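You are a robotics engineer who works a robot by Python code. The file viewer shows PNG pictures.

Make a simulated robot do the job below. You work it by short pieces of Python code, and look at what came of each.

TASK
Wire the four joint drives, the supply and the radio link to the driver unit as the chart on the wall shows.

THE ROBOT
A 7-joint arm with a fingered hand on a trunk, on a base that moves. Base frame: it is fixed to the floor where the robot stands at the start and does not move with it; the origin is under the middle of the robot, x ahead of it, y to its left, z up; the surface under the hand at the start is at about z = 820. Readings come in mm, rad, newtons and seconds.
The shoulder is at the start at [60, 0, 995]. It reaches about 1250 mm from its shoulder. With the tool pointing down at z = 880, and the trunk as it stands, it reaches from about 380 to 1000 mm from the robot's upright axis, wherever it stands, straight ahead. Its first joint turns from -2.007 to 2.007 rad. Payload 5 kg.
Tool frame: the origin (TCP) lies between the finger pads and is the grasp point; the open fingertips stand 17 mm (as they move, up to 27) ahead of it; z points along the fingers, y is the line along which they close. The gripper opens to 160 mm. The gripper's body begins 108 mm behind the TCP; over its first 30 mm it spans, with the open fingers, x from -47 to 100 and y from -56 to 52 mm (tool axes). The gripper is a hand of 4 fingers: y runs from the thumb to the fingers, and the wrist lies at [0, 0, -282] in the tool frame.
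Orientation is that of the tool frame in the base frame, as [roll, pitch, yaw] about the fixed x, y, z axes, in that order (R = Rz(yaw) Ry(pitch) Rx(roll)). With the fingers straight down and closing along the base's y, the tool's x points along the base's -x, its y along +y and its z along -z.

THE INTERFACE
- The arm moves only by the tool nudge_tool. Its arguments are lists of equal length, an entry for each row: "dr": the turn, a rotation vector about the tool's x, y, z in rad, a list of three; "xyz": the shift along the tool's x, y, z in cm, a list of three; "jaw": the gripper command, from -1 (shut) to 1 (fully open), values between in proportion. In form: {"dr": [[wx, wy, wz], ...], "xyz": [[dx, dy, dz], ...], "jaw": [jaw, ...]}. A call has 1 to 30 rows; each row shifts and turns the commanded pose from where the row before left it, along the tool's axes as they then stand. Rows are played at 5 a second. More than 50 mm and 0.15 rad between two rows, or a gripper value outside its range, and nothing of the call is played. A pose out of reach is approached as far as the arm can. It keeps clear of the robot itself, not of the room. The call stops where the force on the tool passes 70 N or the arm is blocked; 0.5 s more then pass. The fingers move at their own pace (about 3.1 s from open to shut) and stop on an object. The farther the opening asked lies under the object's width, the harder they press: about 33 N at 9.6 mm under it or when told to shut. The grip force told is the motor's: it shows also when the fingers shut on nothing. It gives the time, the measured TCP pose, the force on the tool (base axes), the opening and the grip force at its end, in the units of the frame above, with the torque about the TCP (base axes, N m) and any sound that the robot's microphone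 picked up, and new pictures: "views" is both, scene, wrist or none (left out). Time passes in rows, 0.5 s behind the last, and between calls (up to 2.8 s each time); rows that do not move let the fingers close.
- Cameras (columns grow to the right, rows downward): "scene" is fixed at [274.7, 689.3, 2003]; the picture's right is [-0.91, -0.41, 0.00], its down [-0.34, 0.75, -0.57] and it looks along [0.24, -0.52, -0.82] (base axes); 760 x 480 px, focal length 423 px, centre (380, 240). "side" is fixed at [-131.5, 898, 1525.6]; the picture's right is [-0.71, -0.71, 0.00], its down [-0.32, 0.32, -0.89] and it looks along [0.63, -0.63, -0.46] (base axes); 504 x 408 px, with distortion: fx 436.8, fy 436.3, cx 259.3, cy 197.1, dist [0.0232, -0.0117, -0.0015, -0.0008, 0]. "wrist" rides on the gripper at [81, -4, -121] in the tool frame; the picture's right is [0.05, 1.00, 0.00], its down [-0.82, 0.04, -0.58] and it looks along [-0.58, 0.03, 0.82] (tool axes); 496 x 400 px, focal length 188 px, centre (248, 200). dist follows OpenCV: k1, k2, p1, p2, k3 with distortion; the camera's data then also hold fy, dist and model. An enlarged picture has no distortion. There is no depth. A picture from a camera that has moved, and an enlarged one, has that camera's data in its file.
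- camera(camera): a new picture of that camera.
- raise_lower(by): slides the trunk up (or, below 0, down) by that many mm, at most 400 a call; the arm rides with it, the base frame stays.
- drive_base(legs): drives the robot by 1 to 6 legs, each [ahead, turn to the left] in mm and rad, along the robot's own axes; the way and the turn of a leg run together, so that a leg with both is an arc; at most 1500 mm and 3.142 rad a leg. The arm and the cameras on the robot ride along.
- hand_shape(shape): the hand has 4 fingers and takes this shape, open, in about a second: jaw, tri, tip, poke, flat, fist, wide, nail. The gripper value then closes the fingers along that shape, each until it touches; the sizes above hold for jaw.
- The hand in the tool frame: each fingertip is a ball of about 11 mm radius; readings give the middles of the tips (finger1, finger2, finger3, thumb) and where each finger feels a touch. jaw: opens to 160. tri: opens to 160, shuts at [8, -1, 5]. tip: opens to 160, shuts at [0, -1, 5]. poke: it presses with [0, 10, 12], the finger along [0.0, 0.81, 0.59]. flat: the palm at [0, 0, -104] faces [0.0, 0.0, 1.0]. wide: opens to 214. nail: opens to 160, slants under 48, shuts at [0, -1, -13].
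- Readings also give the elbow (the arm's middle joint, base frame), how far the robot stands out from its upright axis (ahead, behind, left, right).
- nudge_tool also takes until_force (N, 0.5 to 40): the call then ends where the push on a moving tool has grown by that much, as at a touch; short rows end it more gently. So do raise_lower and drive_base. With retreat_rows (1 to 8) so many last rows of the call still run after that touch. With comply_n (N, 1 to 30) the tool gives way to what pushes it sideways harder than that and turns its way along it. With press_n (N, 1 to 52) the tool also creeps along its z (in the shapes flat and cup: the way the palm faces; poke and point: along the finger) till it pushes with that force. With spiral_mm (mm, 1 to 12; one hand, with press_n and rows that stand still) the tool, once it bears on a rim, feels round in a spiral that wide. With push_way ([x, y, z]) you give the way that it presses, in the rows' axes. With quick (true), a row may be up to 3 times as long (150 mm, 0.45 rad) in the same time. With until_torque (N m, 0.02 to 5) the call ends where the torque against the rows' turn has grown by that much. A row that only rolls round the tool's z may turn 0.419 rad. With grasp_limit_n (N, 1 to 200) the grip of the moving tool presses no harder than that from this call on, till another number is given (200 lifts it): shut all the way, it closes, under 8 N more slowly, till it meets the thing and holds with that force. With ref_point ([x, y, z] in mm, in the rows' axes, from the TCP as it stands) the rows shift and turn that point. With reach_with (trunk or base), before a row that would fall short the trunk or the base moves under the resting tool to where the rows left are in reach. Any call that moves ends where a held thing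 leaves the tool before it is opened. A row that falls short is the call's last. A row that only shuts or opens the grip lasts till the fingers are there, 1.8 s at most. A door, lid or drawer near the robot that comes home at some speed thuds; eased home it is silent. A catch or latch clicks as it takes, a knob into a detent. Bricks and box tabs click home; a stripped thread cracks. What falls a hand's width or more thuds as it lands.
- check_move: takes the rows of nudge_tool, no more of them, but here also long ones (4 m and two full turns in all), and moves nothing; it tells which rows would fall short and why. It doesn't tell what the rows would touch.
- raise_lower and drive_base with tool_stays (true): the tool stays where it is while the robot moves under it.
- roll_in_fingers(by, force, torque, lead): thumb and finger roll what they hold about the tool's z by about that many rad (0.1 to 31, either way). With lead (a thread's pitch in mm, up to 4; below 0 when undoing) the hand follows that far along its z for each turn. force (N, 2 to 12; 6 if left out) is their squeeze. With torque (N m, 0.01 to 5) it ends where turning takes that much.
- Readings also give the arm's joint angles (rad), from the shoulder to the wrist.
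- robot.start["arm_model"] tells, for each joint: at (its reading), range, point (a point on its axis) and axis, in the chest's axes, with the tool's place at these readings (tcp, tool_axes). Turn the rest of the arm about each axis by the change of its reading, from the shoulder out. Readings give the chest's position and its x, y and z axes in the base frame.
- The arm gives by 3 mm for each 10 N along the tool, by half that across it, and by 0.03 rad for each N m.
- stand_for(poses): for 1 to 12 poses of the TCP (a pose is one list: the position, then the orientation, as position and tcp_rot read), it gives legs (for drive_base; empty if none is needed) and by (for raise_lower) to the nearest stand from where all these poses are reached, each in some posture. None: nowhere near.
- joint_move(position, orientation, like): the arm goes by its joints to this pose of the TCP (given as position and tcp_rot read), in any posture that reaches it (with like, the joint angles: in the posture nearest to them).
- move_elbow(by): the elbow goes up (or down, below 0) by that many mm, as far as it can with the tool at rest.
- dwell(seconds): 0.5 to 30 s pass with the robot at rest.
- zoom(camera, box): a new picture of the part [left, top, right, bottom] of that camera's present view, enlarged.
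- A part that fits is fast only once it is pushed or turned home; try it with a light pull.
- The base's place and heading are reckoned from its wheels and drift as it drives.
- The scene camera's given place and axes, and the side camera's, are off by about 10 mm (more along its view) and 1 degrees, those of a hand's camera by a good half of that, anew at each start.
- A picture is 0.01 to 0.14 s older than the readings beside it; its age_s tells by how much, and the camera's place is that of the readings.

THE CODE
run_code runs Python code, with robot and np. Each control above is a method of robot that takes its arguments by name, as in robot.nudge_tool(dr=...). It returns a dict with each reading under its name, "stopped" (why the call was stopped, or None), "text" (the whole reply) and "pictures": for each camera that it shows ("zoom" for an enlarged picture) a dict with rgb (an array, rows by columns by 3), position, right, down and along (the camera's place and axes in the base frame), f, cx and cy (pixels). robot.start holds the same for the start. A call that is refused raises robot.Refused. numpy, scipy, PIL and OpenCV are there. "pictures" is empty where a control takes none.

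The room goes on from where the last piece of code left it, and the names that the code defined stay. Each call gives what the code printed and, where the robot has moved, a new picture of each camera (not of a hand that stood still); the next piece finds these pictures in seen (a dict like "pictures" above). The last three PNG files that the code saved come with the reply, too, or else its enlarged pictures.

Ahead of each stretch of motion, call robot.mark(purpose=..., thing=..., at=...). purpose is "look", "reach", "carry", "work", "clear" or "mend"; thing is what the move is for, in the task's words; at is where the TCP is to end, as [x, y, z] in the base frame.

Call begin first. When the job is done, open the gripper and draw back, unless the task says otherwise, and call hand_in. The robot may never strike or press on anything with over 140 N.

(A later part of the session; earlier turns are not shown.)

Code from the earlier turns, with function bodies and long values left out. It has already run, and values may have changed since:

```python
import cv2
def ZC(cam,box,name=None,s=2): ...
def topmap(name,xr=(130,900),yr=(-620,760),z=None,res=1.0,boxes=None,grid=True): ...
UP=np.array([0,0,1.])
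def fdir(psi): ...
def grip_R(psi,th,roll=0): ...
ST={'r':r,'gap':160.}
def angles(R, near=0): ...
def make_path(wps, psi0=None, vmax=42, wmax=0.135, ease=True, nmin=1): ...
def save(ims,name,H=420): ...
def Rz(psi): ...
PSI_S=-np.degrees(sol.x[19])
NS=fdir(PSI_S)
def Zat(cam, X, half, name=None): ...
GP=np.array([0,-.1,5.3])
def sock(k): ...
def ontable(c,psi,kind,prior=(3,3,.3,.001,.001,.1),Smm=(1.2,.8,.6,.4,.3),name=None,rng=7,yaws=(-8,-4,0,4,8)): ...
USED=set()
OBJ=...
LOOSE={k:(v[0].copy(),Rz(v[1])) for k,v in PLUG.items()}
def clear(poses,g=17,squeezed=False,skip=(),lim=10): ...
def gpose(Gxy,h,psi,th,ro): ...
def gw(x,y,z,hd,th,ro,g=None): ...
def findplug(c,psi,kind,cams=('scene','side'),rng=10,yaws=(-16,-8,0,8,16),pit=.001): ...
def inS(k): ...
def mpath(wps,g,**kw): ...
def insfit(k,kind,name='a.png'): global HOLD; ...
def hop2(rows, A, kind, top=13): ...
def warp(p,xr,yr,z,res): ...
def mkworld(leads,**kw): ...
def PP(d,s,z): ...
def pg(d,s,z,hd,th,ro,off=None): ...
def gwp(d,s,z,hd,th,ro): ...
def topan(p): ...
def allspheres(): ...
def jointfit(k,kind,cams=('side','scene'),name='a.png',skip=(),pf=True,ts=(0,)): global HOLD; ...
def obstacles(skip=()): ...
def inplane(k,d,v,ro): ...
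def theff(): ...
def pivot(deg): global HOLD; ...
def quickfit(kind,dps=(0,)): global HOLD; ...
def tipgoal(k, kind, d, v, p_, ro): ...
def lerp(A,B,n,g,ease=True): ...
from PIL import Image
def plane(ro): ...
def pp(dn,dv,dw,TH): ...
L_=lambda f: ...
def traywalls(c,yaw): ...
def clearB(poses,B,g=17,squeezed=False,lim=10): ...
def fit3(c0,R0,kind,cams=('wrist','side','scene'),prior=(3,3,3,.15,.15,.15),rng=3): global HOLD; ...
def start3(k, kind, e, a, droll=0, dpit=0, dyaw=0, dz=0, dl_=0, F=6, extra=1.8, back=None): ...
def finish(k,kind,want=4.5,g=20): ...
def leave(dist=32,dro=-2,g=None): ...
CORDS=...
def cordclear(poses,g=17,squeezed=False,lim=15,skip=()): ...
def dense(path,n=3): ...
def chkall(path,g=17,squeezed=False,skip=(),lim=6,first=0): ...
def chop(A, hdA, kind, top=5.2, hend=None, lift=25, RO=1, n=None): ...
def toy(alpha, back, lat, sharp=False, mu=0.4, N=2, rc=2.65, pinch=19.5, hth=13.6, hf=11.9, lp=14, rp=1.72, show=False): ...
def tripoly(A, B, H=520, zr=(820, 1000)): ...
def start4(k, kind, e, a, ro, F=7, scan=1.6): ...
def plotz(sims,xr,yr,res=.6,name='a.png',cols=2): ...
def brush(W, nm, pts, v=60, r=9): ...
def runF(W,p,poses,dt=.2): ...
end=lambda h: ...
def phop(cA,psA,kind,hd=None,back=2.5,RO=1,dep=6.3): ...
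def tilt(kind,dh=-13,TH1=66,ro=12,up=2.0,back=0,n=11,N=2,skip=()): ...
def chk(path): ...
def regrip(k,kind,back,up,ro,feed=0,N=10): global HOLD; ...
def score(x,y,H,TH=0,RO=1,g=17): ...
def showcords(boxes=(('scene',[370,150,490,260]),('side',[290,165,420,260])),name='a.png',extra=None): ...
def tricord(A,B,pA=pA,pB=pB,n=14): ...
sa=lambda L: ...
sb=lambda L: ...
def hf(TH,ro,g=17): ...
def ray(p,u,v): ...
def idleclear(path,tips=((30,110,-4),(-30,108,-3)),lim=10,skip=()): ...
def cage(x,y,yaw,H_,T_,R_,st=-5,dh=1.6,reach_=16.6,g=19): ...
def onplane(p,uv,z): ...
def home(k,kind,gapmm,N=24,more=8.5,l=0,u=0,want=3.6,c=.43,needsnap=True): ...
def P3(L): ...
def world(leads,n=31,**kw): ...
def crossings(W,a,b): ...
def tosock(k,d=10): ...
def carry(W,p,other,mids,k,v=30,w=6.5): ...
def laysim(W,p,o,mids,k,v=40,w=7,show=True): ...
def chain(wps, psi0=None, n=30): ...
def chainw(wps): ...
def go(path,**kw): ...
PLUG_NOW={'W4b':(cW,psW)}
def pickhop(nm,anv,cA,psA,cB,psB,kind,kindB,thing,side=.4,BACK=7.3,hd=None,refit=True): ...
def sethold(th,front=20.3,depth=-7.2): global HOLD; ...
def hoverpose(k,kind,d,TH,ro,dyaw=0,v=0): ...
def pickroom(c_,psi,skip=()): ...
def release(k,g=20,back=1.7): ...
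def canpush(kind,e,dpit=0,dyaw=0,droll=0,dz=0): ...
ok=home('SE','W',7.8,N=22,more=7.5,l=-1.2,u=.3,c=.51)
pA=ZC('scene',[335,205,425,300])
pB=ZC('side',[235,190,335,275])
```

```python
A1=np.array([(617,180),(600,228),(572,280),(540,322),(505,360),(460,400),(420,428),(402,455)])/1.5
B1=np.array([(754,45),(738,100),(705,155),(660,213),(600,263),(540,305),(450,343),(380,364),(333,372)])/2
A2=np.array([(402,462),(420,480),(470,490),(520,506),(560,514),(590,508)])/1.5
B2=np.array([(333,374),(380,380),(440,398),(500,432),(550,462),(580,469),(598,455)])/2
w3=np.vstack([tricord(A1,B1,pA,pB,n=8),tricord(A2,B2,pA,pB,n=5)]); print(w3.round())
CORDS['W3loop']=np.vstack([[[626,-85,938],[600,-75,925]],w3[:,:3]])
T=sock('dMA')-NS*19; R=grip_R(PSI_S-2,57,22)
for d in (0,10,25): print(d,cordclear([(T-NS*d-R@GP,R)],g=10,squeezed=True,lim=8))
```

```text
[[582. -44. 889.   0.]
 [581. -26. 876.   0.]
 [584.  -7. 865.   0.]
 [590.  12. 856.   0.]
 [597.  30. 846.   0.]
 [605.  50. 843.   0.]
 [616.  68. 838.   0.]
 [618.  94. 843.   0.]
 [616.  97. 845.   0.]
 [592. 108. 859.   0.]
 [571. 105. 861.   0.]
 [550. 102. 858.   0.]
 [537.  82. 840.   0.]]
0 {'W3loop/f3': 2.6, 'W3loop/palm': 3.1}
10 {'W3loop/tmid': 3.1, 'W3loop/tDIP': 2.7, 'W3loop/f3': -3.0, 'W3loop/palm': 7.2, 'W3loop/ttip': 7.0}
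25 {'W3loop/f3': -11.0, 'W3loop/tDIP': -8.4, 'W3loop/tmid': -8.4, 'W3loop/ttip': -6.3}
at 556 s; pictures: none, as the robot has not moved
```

```python
cA,psA,_=findplug(*PLUG_NOW['O4a'],'O'); cB,psB,_=findplug(*PLUG_NOW['O4b'],'O'); LOOSE['O4a']=(cA,Rz(psA)); LOOSE['O4b']=(cB,Rz(psB))
print(pickroom(cA,psA,skip=('O4a',)))
G0=cA-fdir(psA)*6.8
appr=[leave(30,0),gw(585,-40,985,0,48,22,19),gw(560,110,990,30,24,10,17),gw(565,250,930,68,5,2,17),gw(572,293,890,79,0,1,16.5),gw(G0[0],G0[1],862,psA,0,1,16.4)]
path=make_path(appr); chkall(path,g=18,lim=6); print(chk(path))
GB=cB-fdir(psB)*2.5
for dh,ro in ((-8,11),(-15,11)):
    ps=[gpose(GB,20,psB-2+dh*f_,66*f_,1+(ro-1)*f_**.8) for f_ in np.linspace(0,1,8)]; print(dh,ro,clear(ps,g=10,skip=('O4a',),lim=8))
car=[gw(529,296,885,66,62,11),gw(520,240,965,50,56,12),gw(545,150,985,18,54,16),gw(610,85,925,-6,56,21),gw(638,65,875,-9,57,22),gwp(40,186,846,PSI_S-2,57,22)]
print(chainw(appr+[gw(*GB[:2],840,84,0,1),gw(*GB[:2],840,78,35,7),gw(*GB[:2],840,72,66,11)]+car))
```

```text
found [574.6 303.8 826.2] [79.8 -0.  -0. ]
found [534.5 306.  828.4] [83.7  0.  -0. ]
{'shelfL/f3': 20.5, 'cap/f3': 14.6, 'cap/f1': 15.5, 'O4b/tDIP': 9.6, 'O4b/tnail': 10.3, 'O4b/tmid': 7.6, 'O4b/ttip': -2.4}
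17 rows {'SE/ftip': -1.3, 'SE/ttip': 0.3, 'SEboot/ftip': 3.1, 'SEboot/ttip': 4.5} {'W3loop/ftip': 7.5, 'W3loop/ttip': 8.4}
every row is in reach
-8 11 {'table/tnail': 2.4, 'table/ttip': 4.5, 'O4b/ftip': -0.2, 'O4b/ttip': -1.7, 'O4b/tnail': 6.6, 'table/tDIP': 4.7}
-15 11 {'table/tnail': 2.4, 'table/ttip': 4.5, 'O4b/ftip': -0.2, 'O4b/ttip': -2.1, 'O4b/tnail': 5.1, 'table/tDIP': 4.7}
every row is in reach
at 556 s; pictures: scene, wrist, side, 1721_zoom.png, 1722_zoom.png, 1723_zoom.png
```

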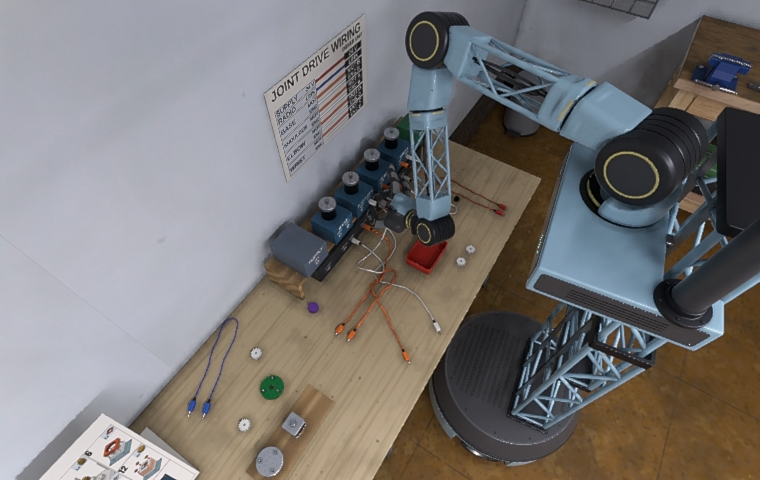

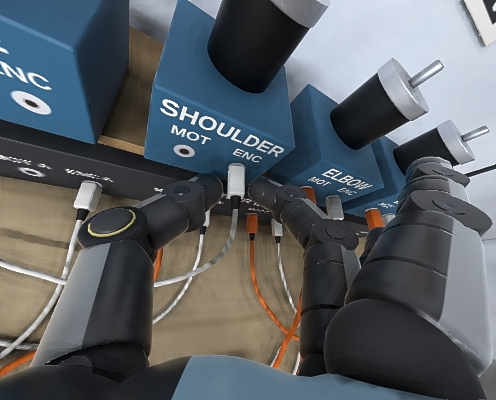

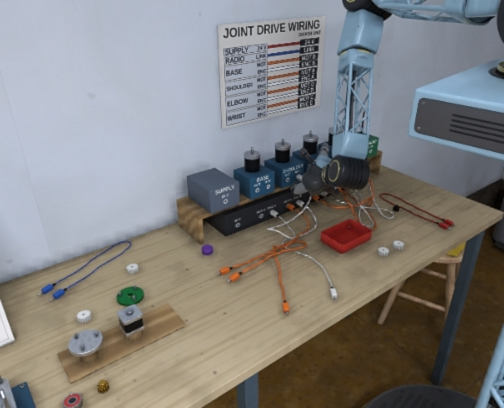

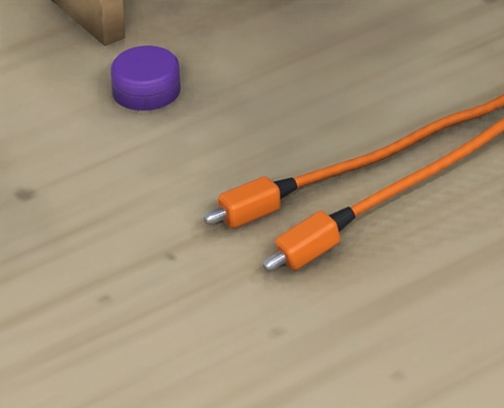

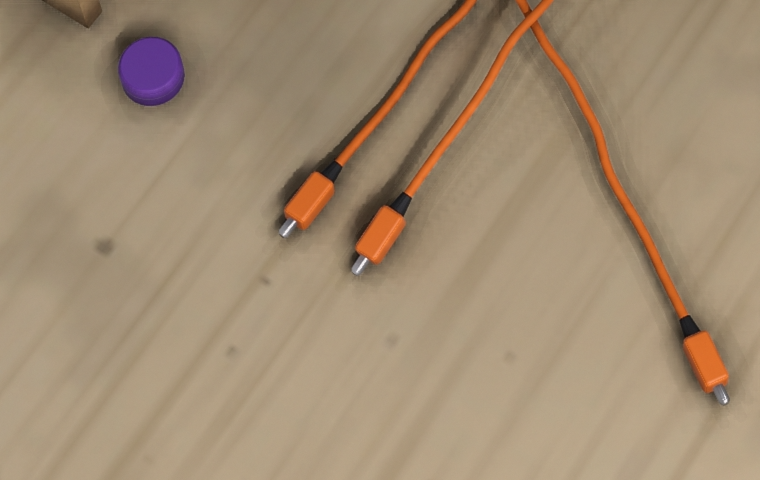

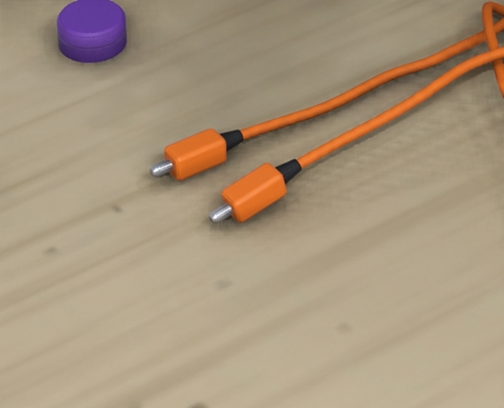

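```python
import inspect,time
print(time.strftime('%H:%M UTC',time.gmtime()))
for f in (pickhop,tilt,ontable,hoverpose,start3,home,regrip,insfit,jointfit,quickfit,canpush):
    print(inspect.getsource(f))
print(ST.keys())
print(USED)
print([ (np.round(a[0]),a[2]) for a in appr])
```

```text
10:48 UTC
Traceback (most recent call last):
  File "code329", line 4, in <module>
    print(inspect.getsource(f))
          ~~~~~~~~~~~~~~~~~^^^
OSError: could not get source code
at 556 s; pictures: none, as the robot has not moved
```

```python
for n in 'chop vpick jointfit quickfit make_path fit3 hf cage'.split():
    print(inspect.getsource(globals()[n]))
import dis
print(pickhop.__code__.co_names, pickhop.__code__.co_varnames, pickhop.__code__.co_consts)
print([ (np.round(a[0]),np.round(angles(a[1])),a[2]) for a in appr], len(path))
```

```text
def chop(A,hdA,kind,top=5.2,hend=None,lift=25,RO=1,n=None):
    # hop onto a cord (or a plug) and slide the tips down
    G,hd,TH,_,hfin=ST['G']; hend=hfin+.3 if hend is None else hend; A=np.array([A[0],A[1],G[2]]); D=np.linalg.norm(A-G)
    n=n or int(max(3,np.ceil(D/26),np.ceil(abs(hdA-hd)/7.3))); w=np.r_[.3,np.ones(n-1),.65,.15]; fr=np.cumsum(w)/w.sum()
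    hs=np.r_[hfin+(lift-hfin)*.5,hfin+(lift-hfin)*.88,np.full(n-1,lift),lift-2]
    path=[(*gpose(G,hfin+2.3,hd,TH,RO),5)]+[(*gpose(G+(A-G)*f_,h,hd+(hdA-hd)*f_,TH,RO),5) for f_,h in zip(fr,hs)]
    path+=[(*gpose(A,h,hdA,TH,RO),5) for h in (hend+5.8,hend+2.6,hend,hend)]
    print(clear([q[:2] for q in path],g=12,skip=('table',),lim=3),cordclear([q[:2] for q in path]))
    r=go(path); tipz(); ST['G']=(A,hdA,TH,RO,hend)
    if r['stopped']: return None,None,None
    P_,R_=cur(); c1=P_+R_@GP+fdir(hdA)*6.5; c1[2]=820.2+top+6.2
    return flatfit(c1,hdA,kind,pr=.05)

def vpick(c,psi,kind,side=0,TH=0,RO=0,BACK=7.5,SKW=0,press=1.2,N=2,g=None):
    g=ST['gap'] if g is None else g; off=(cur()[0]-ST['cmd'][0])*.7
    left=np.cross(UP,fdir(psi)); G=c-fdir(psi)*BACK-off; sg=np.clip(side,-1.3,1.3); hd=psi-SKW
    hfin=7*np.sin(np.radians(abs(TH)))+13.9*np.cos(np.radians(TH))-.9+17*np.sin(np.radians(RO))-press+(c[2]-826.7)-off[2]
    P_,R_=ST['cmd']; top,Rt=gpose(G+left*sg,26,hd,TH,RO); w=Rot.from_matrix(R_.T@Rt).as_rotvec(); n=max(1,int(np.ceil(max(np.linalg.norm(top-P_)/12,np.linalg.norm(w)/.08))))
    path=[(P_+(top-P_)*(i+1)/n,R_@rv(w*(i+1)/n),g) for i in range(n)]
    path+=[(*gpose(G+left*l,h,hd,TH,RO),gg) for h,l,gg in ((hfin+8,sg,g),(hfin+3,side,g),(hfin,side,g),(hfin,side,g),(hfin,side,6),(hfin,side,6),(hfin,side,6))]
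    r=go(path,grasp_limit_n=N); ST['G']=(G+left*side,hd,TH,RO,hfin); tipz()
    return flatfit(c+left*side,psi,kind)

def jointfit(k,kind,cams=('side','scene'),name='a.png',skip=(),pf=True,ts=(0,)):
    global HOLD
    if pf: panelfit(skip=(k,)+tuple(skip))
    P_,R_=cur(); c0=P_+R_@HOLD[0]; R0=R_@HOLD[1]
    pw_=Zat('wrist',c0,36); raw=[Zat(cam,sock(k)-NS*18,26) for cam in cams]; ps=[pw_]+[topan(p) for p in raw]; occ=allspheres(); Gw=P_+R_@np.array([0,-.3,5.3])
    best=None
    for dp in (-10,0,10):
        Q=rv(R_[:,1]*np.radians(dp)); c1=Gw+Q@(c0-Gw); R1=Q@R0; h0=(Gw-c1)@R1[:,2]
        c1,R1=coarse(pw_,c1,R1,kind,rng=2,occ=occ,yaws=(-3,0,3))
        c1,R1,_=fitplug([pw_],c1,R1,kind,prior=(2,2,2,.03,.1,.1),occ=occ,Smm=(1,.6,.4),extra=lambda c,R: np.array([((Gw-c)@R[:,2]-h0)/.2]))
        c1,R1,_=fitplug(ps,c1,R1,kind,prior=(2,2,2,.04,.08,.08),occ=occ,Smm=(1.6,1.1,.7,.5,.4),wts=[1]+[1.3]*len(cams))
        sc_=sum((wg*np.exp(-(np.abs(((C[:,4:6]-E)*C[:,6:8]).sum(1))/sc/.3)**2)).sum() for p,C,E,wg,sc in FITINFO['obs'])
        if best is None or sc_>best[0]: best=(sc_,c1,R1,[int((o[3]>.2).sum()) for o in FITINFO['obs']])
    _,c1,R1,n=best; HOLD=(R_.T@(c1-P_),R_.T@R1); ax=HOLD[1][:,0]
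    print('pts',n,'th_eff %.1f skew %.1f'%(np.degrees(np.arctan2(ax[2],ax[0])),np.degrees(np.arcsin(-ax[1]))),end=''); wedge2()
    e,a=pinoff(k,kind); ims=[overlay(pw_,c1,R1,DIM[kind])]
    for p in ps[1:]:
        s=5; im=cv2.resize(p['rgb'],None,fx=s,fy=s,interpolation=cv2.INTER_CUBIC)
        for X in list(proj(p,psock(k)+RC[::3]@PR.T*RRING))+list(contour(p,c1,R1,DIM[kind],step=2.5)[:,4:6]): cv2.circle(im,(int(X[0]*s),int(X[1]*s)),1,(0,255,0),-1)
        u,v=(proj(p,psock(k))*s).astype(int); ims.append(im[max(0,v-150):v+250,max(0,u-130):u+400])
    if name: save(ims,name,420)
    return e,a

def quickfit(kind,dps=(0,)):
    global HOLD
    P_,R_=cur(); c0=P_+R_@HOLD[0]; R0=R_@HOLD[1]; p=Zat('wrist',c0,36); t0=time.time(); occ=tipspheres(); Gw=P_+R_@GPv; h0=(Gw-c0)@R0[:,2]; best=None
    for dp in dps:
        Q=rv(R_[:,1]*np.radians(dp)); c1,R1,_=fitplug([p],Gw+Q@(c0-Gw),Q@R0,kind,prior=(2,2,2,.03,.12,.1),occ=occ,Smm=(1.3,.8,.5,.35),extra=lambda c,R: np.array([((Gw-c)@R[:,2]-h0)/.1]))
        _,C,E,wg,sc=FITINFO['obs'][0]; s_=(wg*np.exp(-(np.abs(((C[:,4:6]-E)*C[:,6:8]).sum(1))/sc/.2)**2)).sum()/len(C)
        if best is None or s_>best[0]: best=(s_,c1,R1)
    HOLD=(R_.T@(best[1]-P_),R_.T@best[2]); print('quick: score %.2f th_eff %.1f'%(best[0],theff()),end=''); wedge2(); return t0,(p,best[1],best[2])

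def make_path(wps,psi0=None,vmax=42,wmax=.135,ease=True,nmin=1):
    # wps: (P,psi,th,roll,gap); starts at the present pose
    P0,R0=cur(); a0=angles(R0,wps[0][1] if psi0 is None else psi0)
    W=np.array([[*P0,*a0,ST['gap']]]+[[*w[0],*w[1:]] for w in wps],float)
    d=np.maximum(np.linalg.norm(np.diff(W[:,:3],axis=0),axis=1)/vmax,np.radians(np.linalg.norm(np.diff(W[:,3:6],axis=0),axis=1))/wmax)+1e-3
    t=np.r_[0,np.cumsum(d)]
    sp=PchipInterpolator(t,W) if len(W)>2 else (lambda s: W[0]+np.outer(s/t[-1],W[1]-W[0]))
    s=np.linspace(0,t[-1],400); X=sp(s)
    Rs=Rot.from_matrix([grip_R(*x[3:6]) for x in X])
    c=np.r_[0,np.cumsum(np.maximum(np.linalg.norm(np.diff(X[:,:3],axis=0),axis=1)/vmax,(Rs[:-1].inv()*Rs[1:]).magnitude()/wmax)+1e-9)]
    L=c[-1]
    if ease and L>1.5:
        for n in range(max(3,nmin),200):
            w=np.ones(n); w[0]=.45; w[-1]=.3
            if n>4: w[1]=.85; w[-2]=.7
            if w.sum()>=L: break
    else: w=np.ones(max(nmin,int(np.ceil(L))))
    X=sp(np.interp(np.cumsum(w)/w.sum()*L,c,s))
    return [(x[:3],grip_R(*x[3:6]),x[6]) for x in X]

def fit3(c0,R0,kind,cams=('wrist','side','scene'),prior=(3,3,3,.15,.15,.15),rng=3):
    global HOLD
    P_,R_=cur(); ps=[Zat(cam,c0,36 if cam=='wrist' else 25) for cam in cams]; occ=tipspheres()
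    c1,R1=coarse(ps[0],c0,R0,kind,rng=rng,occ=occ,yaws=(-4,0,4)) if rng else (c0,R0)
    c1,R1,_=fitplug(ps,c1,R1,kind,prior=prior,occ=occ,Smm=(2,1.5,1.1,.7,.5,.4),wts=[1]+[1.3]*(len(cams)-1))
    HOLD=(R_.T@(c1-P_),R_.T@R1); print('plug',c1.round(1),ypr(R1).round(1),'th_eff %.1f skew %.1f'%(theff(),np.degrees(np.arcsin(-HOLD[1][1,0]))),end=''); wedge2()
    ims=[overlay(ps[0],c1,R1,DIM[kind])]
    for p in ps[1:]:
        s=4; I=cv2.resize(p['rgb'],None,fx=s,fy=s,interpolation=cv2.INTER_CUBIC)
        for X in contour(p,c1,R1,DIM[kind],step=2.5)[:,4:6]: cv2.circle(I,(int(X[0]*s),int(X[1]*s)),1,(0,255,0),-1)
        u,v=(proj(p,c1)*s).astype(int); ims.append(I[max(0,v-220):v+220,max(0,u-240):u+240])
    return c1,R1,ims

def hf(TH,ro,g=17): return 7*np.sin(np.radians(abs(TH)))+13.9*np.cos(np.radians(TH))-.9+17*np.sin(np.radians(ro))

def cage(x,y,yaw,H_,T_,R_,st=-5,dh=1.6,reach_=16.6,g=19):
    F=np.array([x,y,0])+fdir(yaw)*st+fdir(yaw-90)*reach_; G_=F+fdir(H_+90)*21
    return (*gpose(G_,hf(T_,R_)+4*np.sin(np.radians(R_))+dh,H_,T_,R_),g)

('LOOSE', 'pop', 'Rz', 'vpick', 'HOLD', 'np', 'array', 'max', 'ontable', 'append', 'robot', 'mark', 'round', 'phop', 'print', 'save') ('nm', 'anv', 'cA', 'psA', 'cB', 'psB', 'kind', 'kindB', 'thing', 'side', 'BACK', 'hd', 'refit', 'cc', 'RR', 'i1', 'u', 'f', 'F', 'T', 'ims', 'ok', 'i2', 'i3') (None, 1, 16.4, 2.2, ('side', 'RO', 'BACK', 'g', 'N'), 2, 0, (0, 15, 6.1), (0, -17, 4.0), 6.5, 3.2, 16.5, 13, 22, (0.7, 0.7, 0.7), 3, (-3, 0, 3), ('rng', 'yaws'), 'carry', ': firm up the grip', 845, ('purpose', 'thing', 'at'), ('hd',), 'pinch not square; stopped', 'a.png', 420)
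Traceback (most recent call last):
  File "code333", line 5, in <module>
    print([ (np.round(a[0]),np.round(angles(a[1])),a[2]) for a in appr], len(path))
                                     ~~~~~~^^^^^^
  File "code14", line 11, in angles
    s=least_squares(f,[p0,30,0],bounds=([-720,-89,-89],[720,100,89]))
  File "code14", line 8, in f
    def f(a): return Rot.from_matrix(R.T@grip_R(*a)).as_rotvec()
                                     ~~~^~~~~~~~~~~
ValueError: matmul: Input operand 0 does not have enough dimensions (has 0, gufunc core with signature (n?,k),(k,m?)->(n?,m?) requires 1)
at 556 s; pictures: none, as the robot has not moved
```

```python
for a in appr: print(np.round(a[0]),np.round(a[1:],1))
print(len(path), chk(path)); print(cA,psA,cB,psB); print(LOOSE)
im=topmap('a.png',(230,900),(-480,720),1.2)
print(CORDS.keys())
```

```text
[614. -74. 952.] [-9.4 59.4 27.7 20. ]
[581. -39. 988.] [ 0 48 22 19]
[558. 110. 995.] [30 24 10 17]
[565. 250. 935.] [68  5  2 17]
[572. 293. 895.] [79.   0.   1.  16.5]
[573. 297. 867.] [79.8  0.   1.  16.4]
17 every row is in reach
[574.6396 303.8475 826.2027] 79.80817965145239 [534.4972 305.9989 828.3519] 83.6974545186307
{'Ra': (array([ 258.3834, -354.4807,  826.7003]), array([[-0.9889, -0.1487,  0.    ],
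       [ 0.1487, -0.9889,  0.    ],
       [ 0.    ,  0.    ,  1.    ]])), 'Rb': (array([ 263.7025, -315.0257,  826.7003]), array([[-0.9882, -0.1529,  0.    ],
       [ 0.1529, -0.9882,  0.    ],
       [ 0.    ,  0.    ,  1.    ]])), 'O3b': (array([366.7206, 298.1818, 826.2868]), array([[-0.7558, -0.6548,  0.    ],
       [ 0.6548, -0.7558,  0.    ],
       [ 0.    ,  0.    ,  1.    ]])), 'O4a': (array([574.6396, 303.8475, 826.2027]), array([[ 0.1769, -0.9842,  0.    ],
       [ 0.9842,  0.1769,  0.    ],
       [ 0.    ,  0.    ,  1.    ]])), 'O4b': (array([534.4972, 305.9989, 828.3519]), array([[ 0.1098, -0.994 ,  0.    ],
       [ 0.994 ,  0.1098,  0.    ],
       [ 0.    ,  0.    ,  1.    ]])), 'Ba': (array([829.8053, 655.9891, 826.7003]), array([[-0.2699, -0.9629,  0.    ],
       [ 0.9629, -0.2699,  0.    ],
       [ 0.    ,  0.    ,  1.    ]])), 'Bb': (array([791.2003, 644.8959, 826.7003]), array([[-0.2732, -0.9619,  0.    ],
       [ 0.9619, -0.2732,  0.    ],
       [ 0.    ,  0.    ,  1.    ]])), 'W4b': (array([318.5308, 178.0221, 826.425 ]), array([[-0.7184, -0.6956,  0.    ],
       [ 0.6956, -0.7184,  0.    ],
       [ 0.    ,  0.    ,  1.    ]]))}
dict_keys(['W2up', 'W1up', 'O2up', 'O2lo', 'O1up', 'W3loop'])
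at 556 s; pictures: scene, wrist, side, a.png
```

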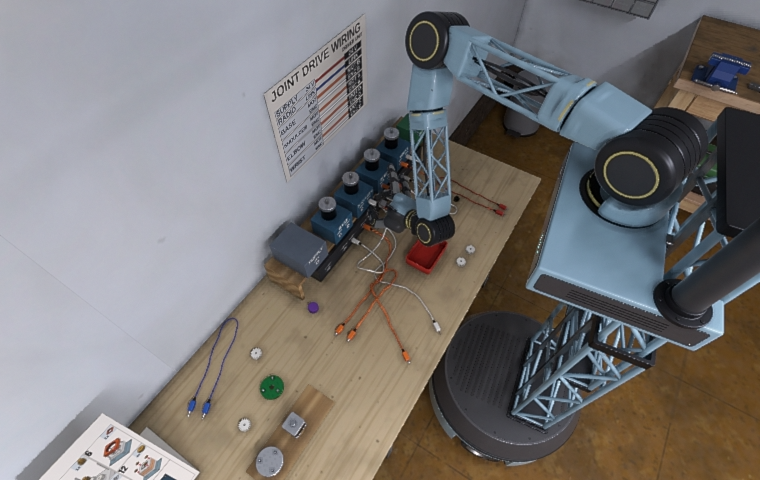

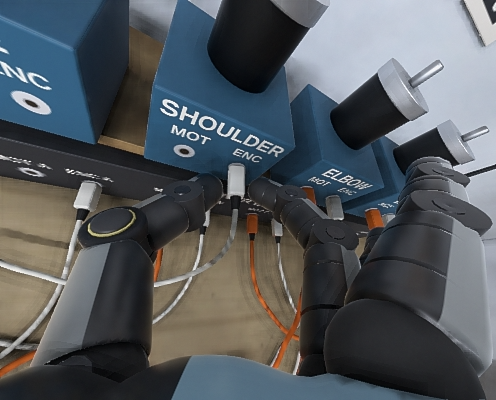

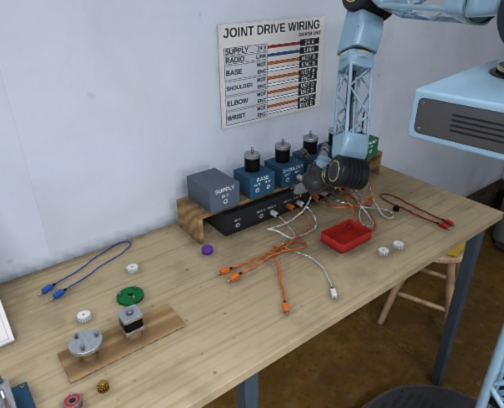

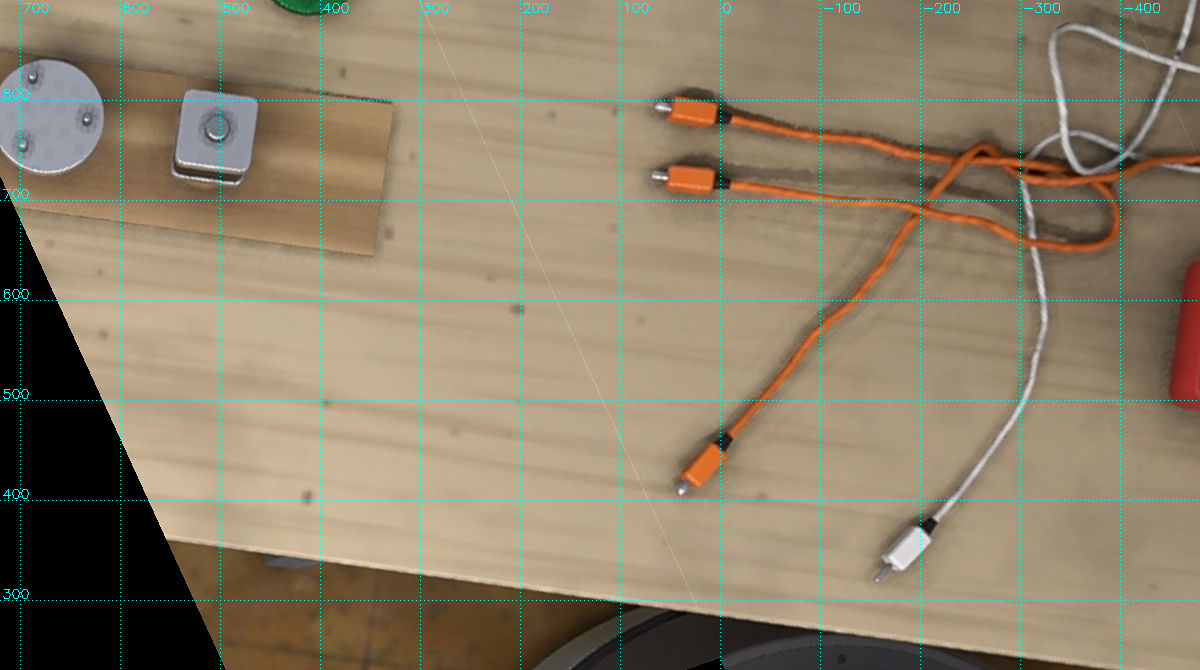

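```python
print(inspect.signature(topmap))
chkall(path)
robot.mark(purpose='reach',thing='orange lead (SHOULDER MOT - MOT A), first plug',at=[573,297,835])
r=go(path)
cA,psA,i1=ontable(cA,psA,'O'); cB,psB,i2=ontable(cB,psB,'O',prior=(3,3,2,.001,.08,.1))
save([i1,i2],'a.png',450)
```

```text
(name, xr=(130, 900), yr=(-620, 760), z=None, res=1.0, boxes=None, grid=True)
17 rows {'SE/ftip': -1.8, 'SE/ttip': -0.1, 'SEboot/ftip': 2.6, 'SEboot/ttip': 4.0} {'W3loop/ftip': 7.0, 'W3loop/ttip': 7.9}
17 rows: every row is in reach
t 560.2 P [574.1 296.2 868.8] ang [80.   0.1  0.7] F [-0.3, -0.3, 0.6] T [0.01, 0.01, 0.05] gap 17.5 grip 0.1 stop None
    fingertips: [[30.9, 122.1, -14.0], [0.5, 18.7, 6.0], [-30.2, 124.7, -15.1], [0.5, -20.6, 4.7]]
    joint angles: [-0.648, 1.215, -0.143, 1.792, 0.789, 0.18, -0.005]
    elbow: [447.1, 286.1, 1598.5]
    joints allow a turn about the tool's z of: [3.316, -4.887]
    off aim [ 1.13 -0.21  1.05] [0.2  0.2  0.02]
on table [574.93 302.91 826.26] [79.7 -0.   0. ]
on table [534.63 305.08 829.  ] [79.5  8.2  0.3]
at 560 s; pictures: scene, wrist, side, a.png
```

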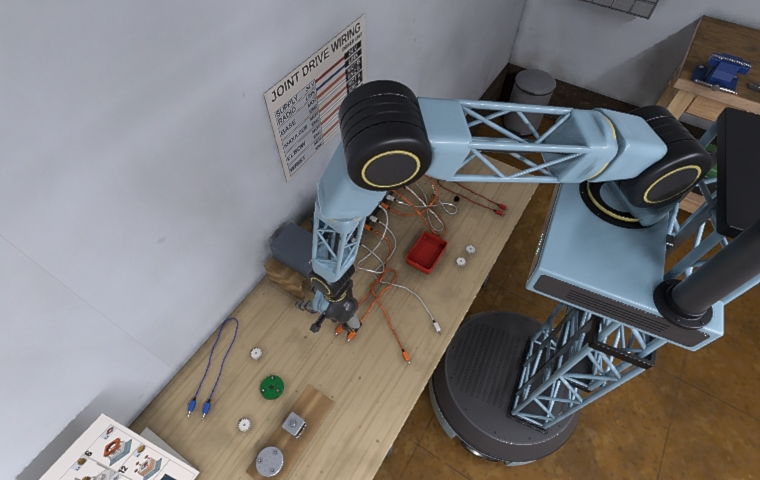

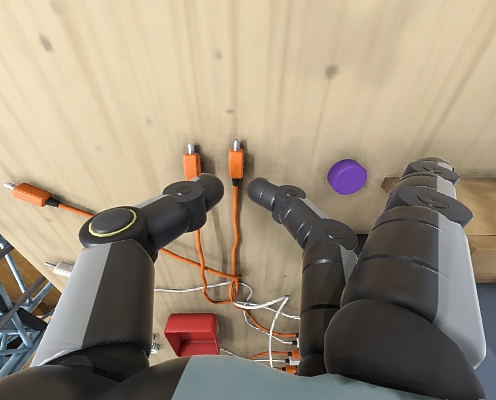

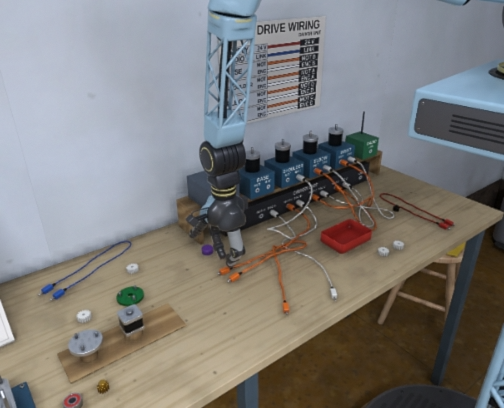

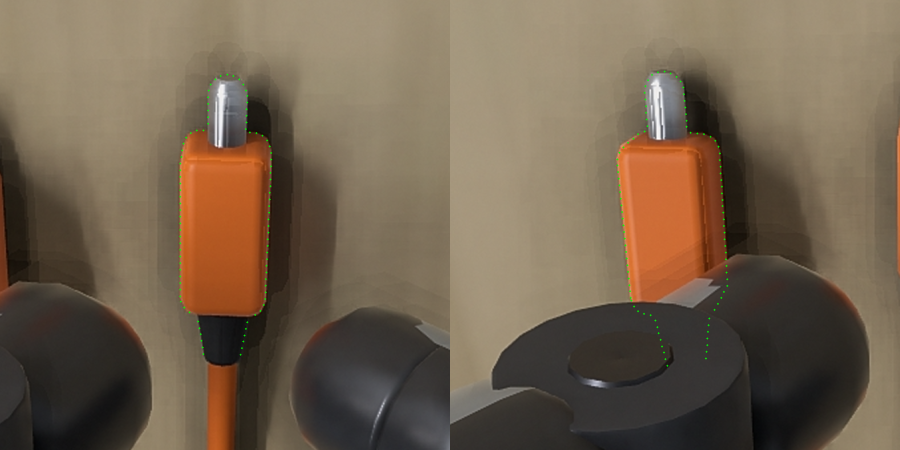

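```python
print(OBJ)
G=cA-fdir(psA)*7
print(clear([gpose(G,h,psA,0,1) for h in (26,18,12)],g=16.4,skip=('table',),lim=15))
robot.mark(purpose='reach',thing='orange lead (SHOULDER MOT - MOT A), first plug',at=[574,296,838])
out=pickhop('O4a','O4b',cA,psA,cB,psB,'O','O','orange lead (SHOULDER MOT - MOT A), first plug',side=-.4,BACK=7)
print(out)
```

```text
{'gearK': (425, -311, 12, 20), 'gear1': (325, -63, 18, 12), 'gear2': (312, -123, 18, 12), 'cap': (680, 277, 17, 14), 'gear3': (757, 468, 18, 12), 'gear4': (678, 638, 18, 12), 'disc': (668, 528, 33, 16), 'motor': (555, 590, 30, 62), 'disc2': (568, 682, 33, 30)}
{'O4a/tnail': 13.4, 'O4a/ftip': 2.2, 'O4a/ttip': 1.2, 'O4b/tnail': 10.7, 'O4b/ttip': -2.1, 'O4b/tmid': 7.1, 'cap/f3': 14.9, 'cap/f1': 14.6, 'O4b/tDIP': 9.1}
9 rows: every row is in reach
t 562.6 P [573.9 294.7 839.1] ang [79.8  0.2  0.7] F [-0.9, 0.5, 3.2] T [0.0, 0.07, -0.02] gap 9.7 grip 2.3 stop None
    mean force: [-0.56, -0.19, 2.12]
    fingertips: [[29.9, 118.1, -9.0], [-0.8, 15.2, 5.8], [-30.1, 117.6, -10.2], [-0.2, -18.0, 4.3]]
    touch: [-, [0.3, 6.7, 5.6], -, [-0.8, -13.5, 12.6]]
    joint angles: [-0.628, 1.269, -0.122, 1.752, 0.785, 0.159, -0.009]
    elbow: [455.4, 279.8, 1570.3]
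    joints allow a turn about the tool's z of: [3.316, -4.887]
    off aim [ 1.44 -0.24  1.9 ] [0.35 0.18 0.2 ]
   tip heights f1 28.8 f2 12.5 f3 29.7 thumb 13.6
plug [575.7 303.4 826.3] [80.2 -0.   0.1] tool c [ 7.55 -0.52 12.05] h by touch [-0.1, 8.2]
   over top: finger -0.4 thumb 1.3 | from front: 20.7 20.5
on table [533.97 305.8  828.59] [76.8  0.   0. ]
{'O4b/ttip': -0.4, 'O4b/tnail': -1.7, 'O4b/ftip': -2.0} {}
10 rows: every row is in reach
t 564.7 P [532.3 303.3 846.7] ang [76.9 -0.1  0.3] F [-0.8, 0.5, 2.1] T [-0.01, 0.04, -0.01] gap 8.4 grip 2.0 stop None
    fingertips: [[29.8, 112.6, -4.5], [-0.8, 13.0, 6.9], [-30.4, 114.7, -6.7], [-0.8, -17.1, 4.6]]
    touch: [-, [-0.2, 5.7, 6.3], -, [0.0, -9.8, 10.2]]
    joint angles: [-0.639, 1.241, -0.077, 1.836, 0.817, 0.091, 0.028]
    elbow: [452.2, 287.9, 1584.7]
    joints allow a turn about the tool's z of: [3.491, -5.061]
    off aim [0.65 0.03 3.06] [ 0.23  0.51 -0.02]
   tip heights f1 31.0 f2 18.8 f3 33.1 thumb 20.9
plug [534.5 311.6 839.4] [79.1  0.1  0.2] tool c [ 8.17 -0.67  6.38] h by touch [-0.5, 5.5]
   over top: finger -6.1 thumb -4.3 | from front: 21.8 20.5
True
at 565 s; pictures: scene, wrist, side, a.png
```

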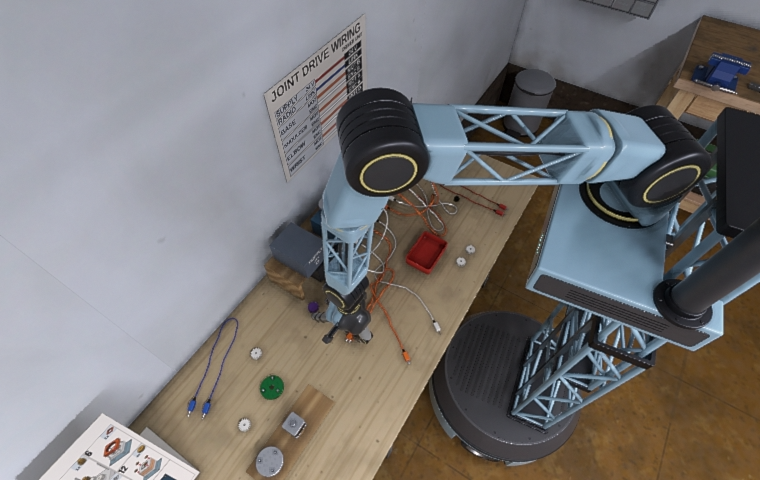

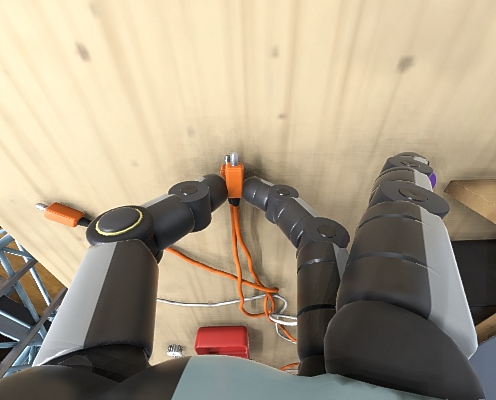

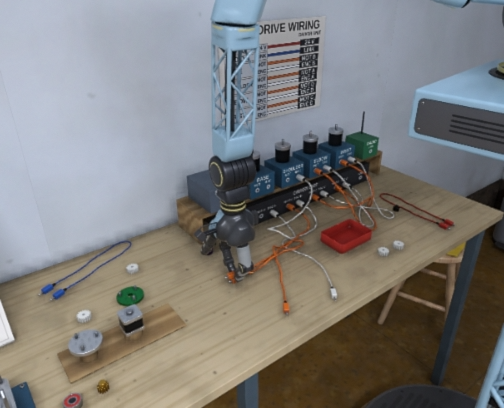

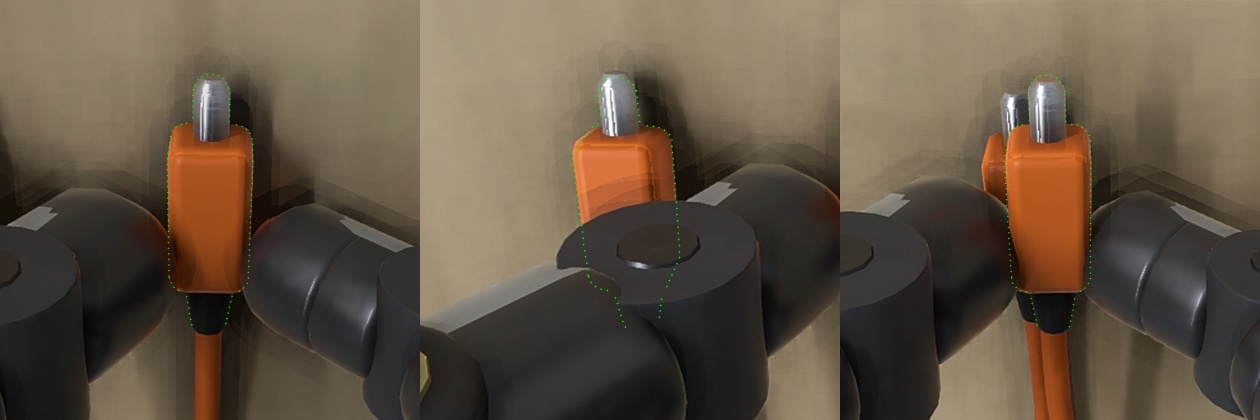

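```python
robot.mark(purpose='carry',thing='orange lead (SHOULDER MOT - MOT A), first plug: turn it in the pinch',at=[532,303,842])
cc,RR=tilt('O',dh=-12,TH1=66,ro=11,up=1.2,N=1.8,skip=('O4b',))
```

```text
{'table/tnail': 0.9, 'table/ttip': 2.9, 'table/tDIP': 3.2} {}
12 rows: every row is in reach
t 568.2 P [532.5 297.9 841.9] ang [65.  65.7 10.5] F [-0.3, -0.4, 0.5] T [-0.01, 0.0, 0.01] gap 8.0 grip 2.1 stop None
    fingertips: [[30.1, 115.9, -5.9], [-0.8, 13.0, 6.9], [-30.3, 116.6, -8.2], [-0.1, -15.7, 4.0]]
    touch: [-, [-0.7, 7.1, 4.6], -, [-0.1, -6.7, 5.5]]
    joint angles: [0.412, 1.765, 0.433, 1.929, -1.012, -0.906, 0.6]
    elbow: [509.0, -176.3, 1331.4]
    joints allow a turn about the tool's z of: [0.698, -4.538]
    off aim [ 2.42 -1.08  2.12] [0.04 0.42 0.01]
   tip heights f1 73.4 f2 21.6 f3 20.2 thumb 18.1
quick: score 0.33 th_eff 52.5   over top: finger -6.1 thumb -4.5 | from front: 21.9 21.1
plug [536.6 310.3 840.9] [73.4 -7.4 -5.2] th_eff 57.0 skew 7.0   over top: finger -4.4 thumb -6.9 | from front: 22.2 20.0
at 568 s; pictures: scene, wrist, side, a.png
```

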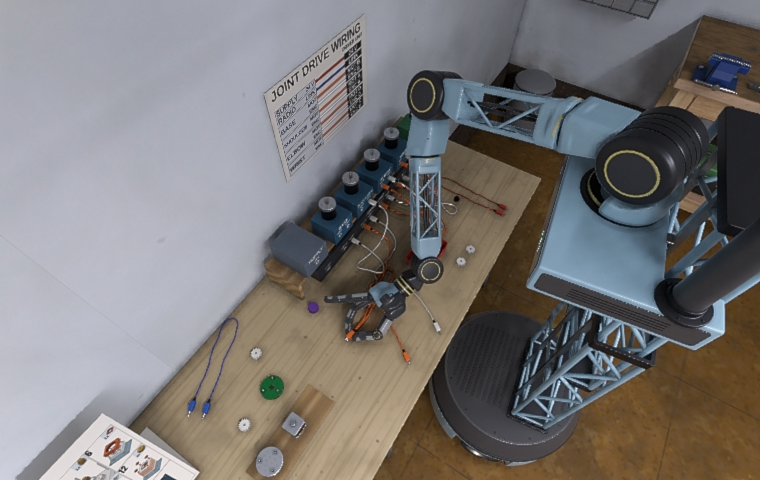

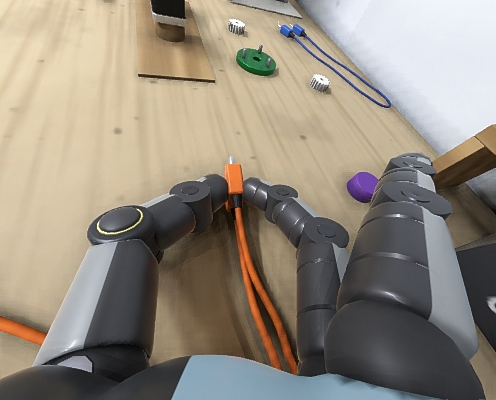

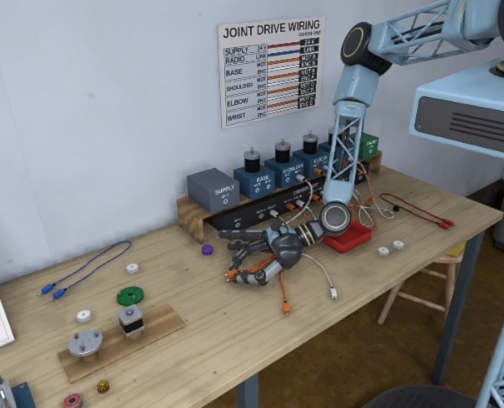

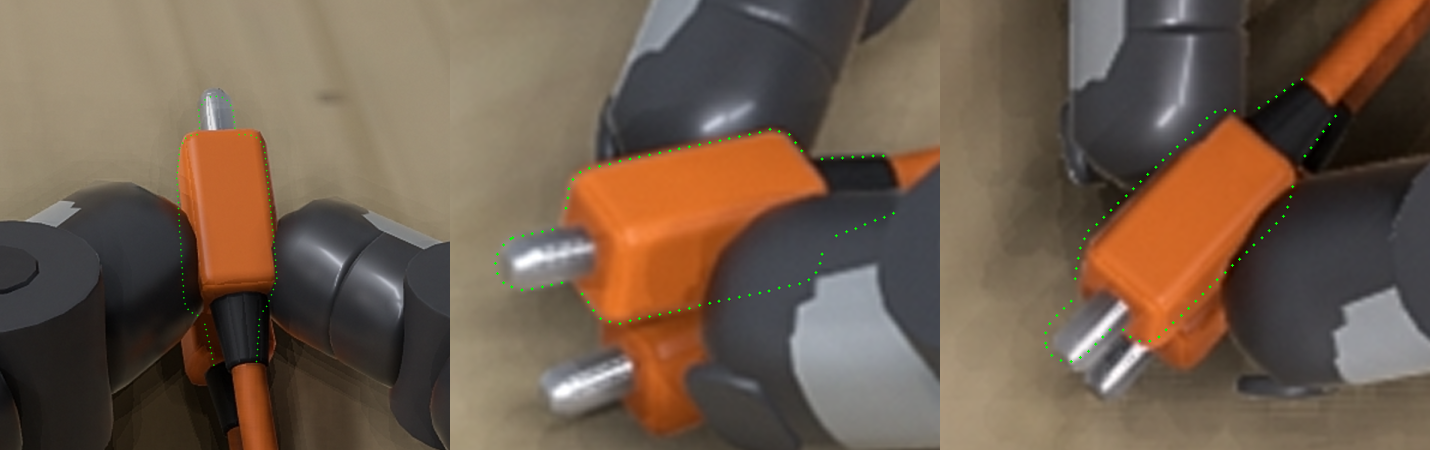

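```python
sethold(56,21,-5.8)
car=[gw(529,296,885,65,62,11),gw(520,240,965,50,56,12),gw(545,150,985,18,54,16),gw(610,85,925,-6,56,21),gw(638,65,875,-9,57,22)]
hv=hoverpose('dMA','O',10,57,22,-2); print(np.round(hv[0],1),np.round(hv[1:],1))
path=mpath(car+[hv],0); chkall(path,g=10,squeezed=True,skip=('O4b',)); print(chk(path))
save([Zat('scene',np.array([620,60,840.]),120)['rgb'],Zat('side',np.array([620,60,860.]),120)['rgb']],'a.png',600)
```

```text
over top: finger -6.4 thumb -5.2 | from front: 20.2 21.9
[639.4  63.7 847.3] [-9.8 57.  22.   0. ]
16 rows {'table/tnail': 4.6, 'table/ttip': 5.7} {'W3loop/f3': -9.1, 'W3loop/tDIP': -7.4, 'W3loop/tmid': -5.0, 'W3loop/tMCP': 8.0, 'W3loop/ttip': -2.5, 'W3loop/tprox': 9.3}
every row is in reach
at 568 s; pictures: scene, wrist, side, a.png
```

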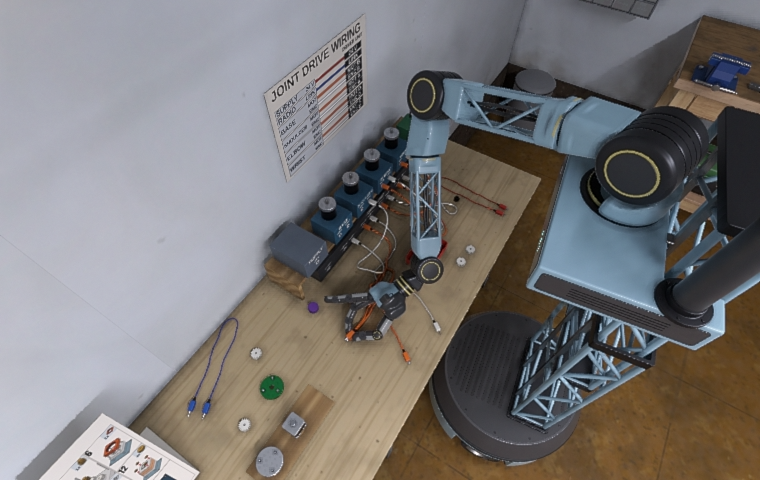

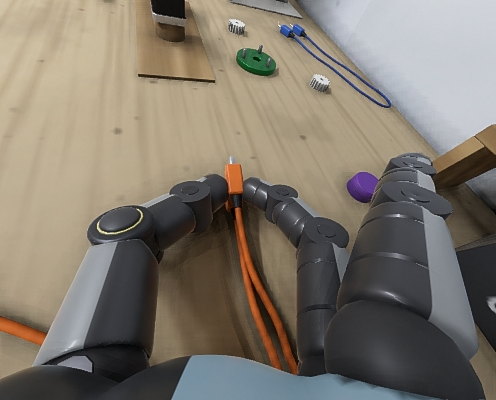

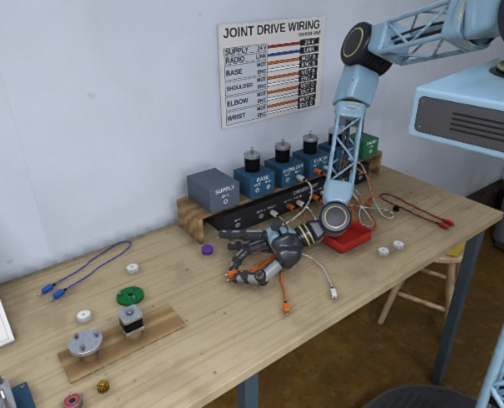

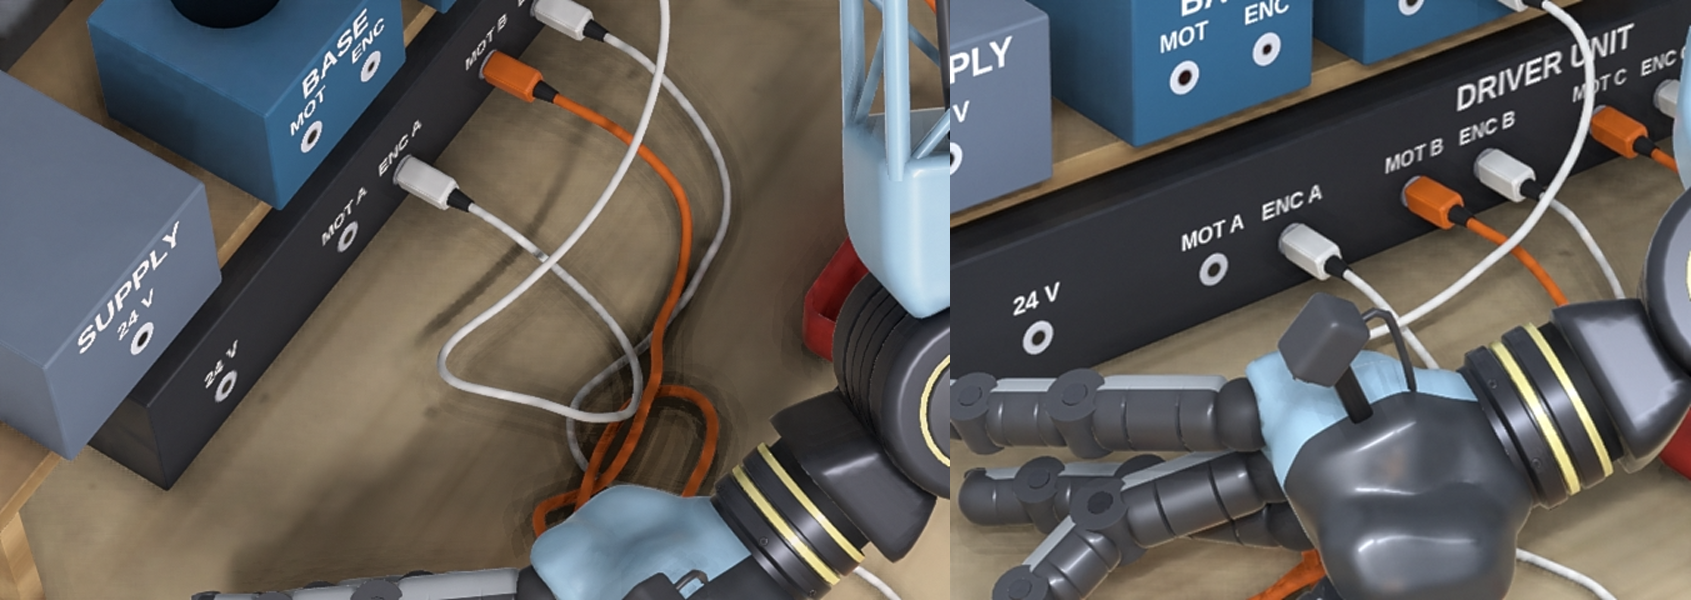

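```python
robot.mark(purpose='carry',thing='orange lead: first plug to driver socket MOT A',at=np.round(hv[0]).tolist())
A=ST['cmd']; r=go([(A[0]+UP*1,A[1],0)]+path,grasp_limit_n=10)
quickfit('O',dps=(-6,0,6)); e,a=jointfit('dMA','O')
```

```text
17 rows: every row is in reach
t 572.0 P [639.6  62.4 849.4] ang [-9.6 56.6 22. ] F [0.1, 0.7, 0.1] T [-0.01, -0.01, -0.05] gap 6.1 grip 9.7 stop None
    fingertips: [[29.2, 93.7, 5.4], [0.3, 10.7, 6.5], [-30.0, 95.1, 3.6], [-0.4, -15.1, 4.0]]
    touch: [-, [0.0, 5.5, 5.0], -, [-0.1, -7.1, 5.3]]
    joint angles: [0.475, 1.864, 0.675, 1.943, 0.11, -1.717, 0.447]
    elbow: [490.9, -187.4, 1290.1]
    joints allow a turn about the tool's z of: [0.0, -4.887]
    off aim [ 1.35 -0.67  2.76] [ 0.08  0.29 -0.01]
quick: score 0.48 th_eff 52.6   over top: finger -6.0 thumb -5.7 | from front: 22.0 21.0
panel shift [-0.52 -0.68  1.13] turn [0.12 0.01 0.01] R 7.12 BM:38/0.03 BE:48/0.04 SM:48/0.02 d24:48/0.04
pts [97, 3, 35] th_eff 51.4 skew 5.0   over top: finger -5.4 thumb -6.9 | from front: 21.9 20.8
dMA pin tip: in -7.81 left 3.46 up 3.06 | yaw 4.7 pitch(up) 3.0
at 572 s; pictures: scene, wrist, side, a.png
```

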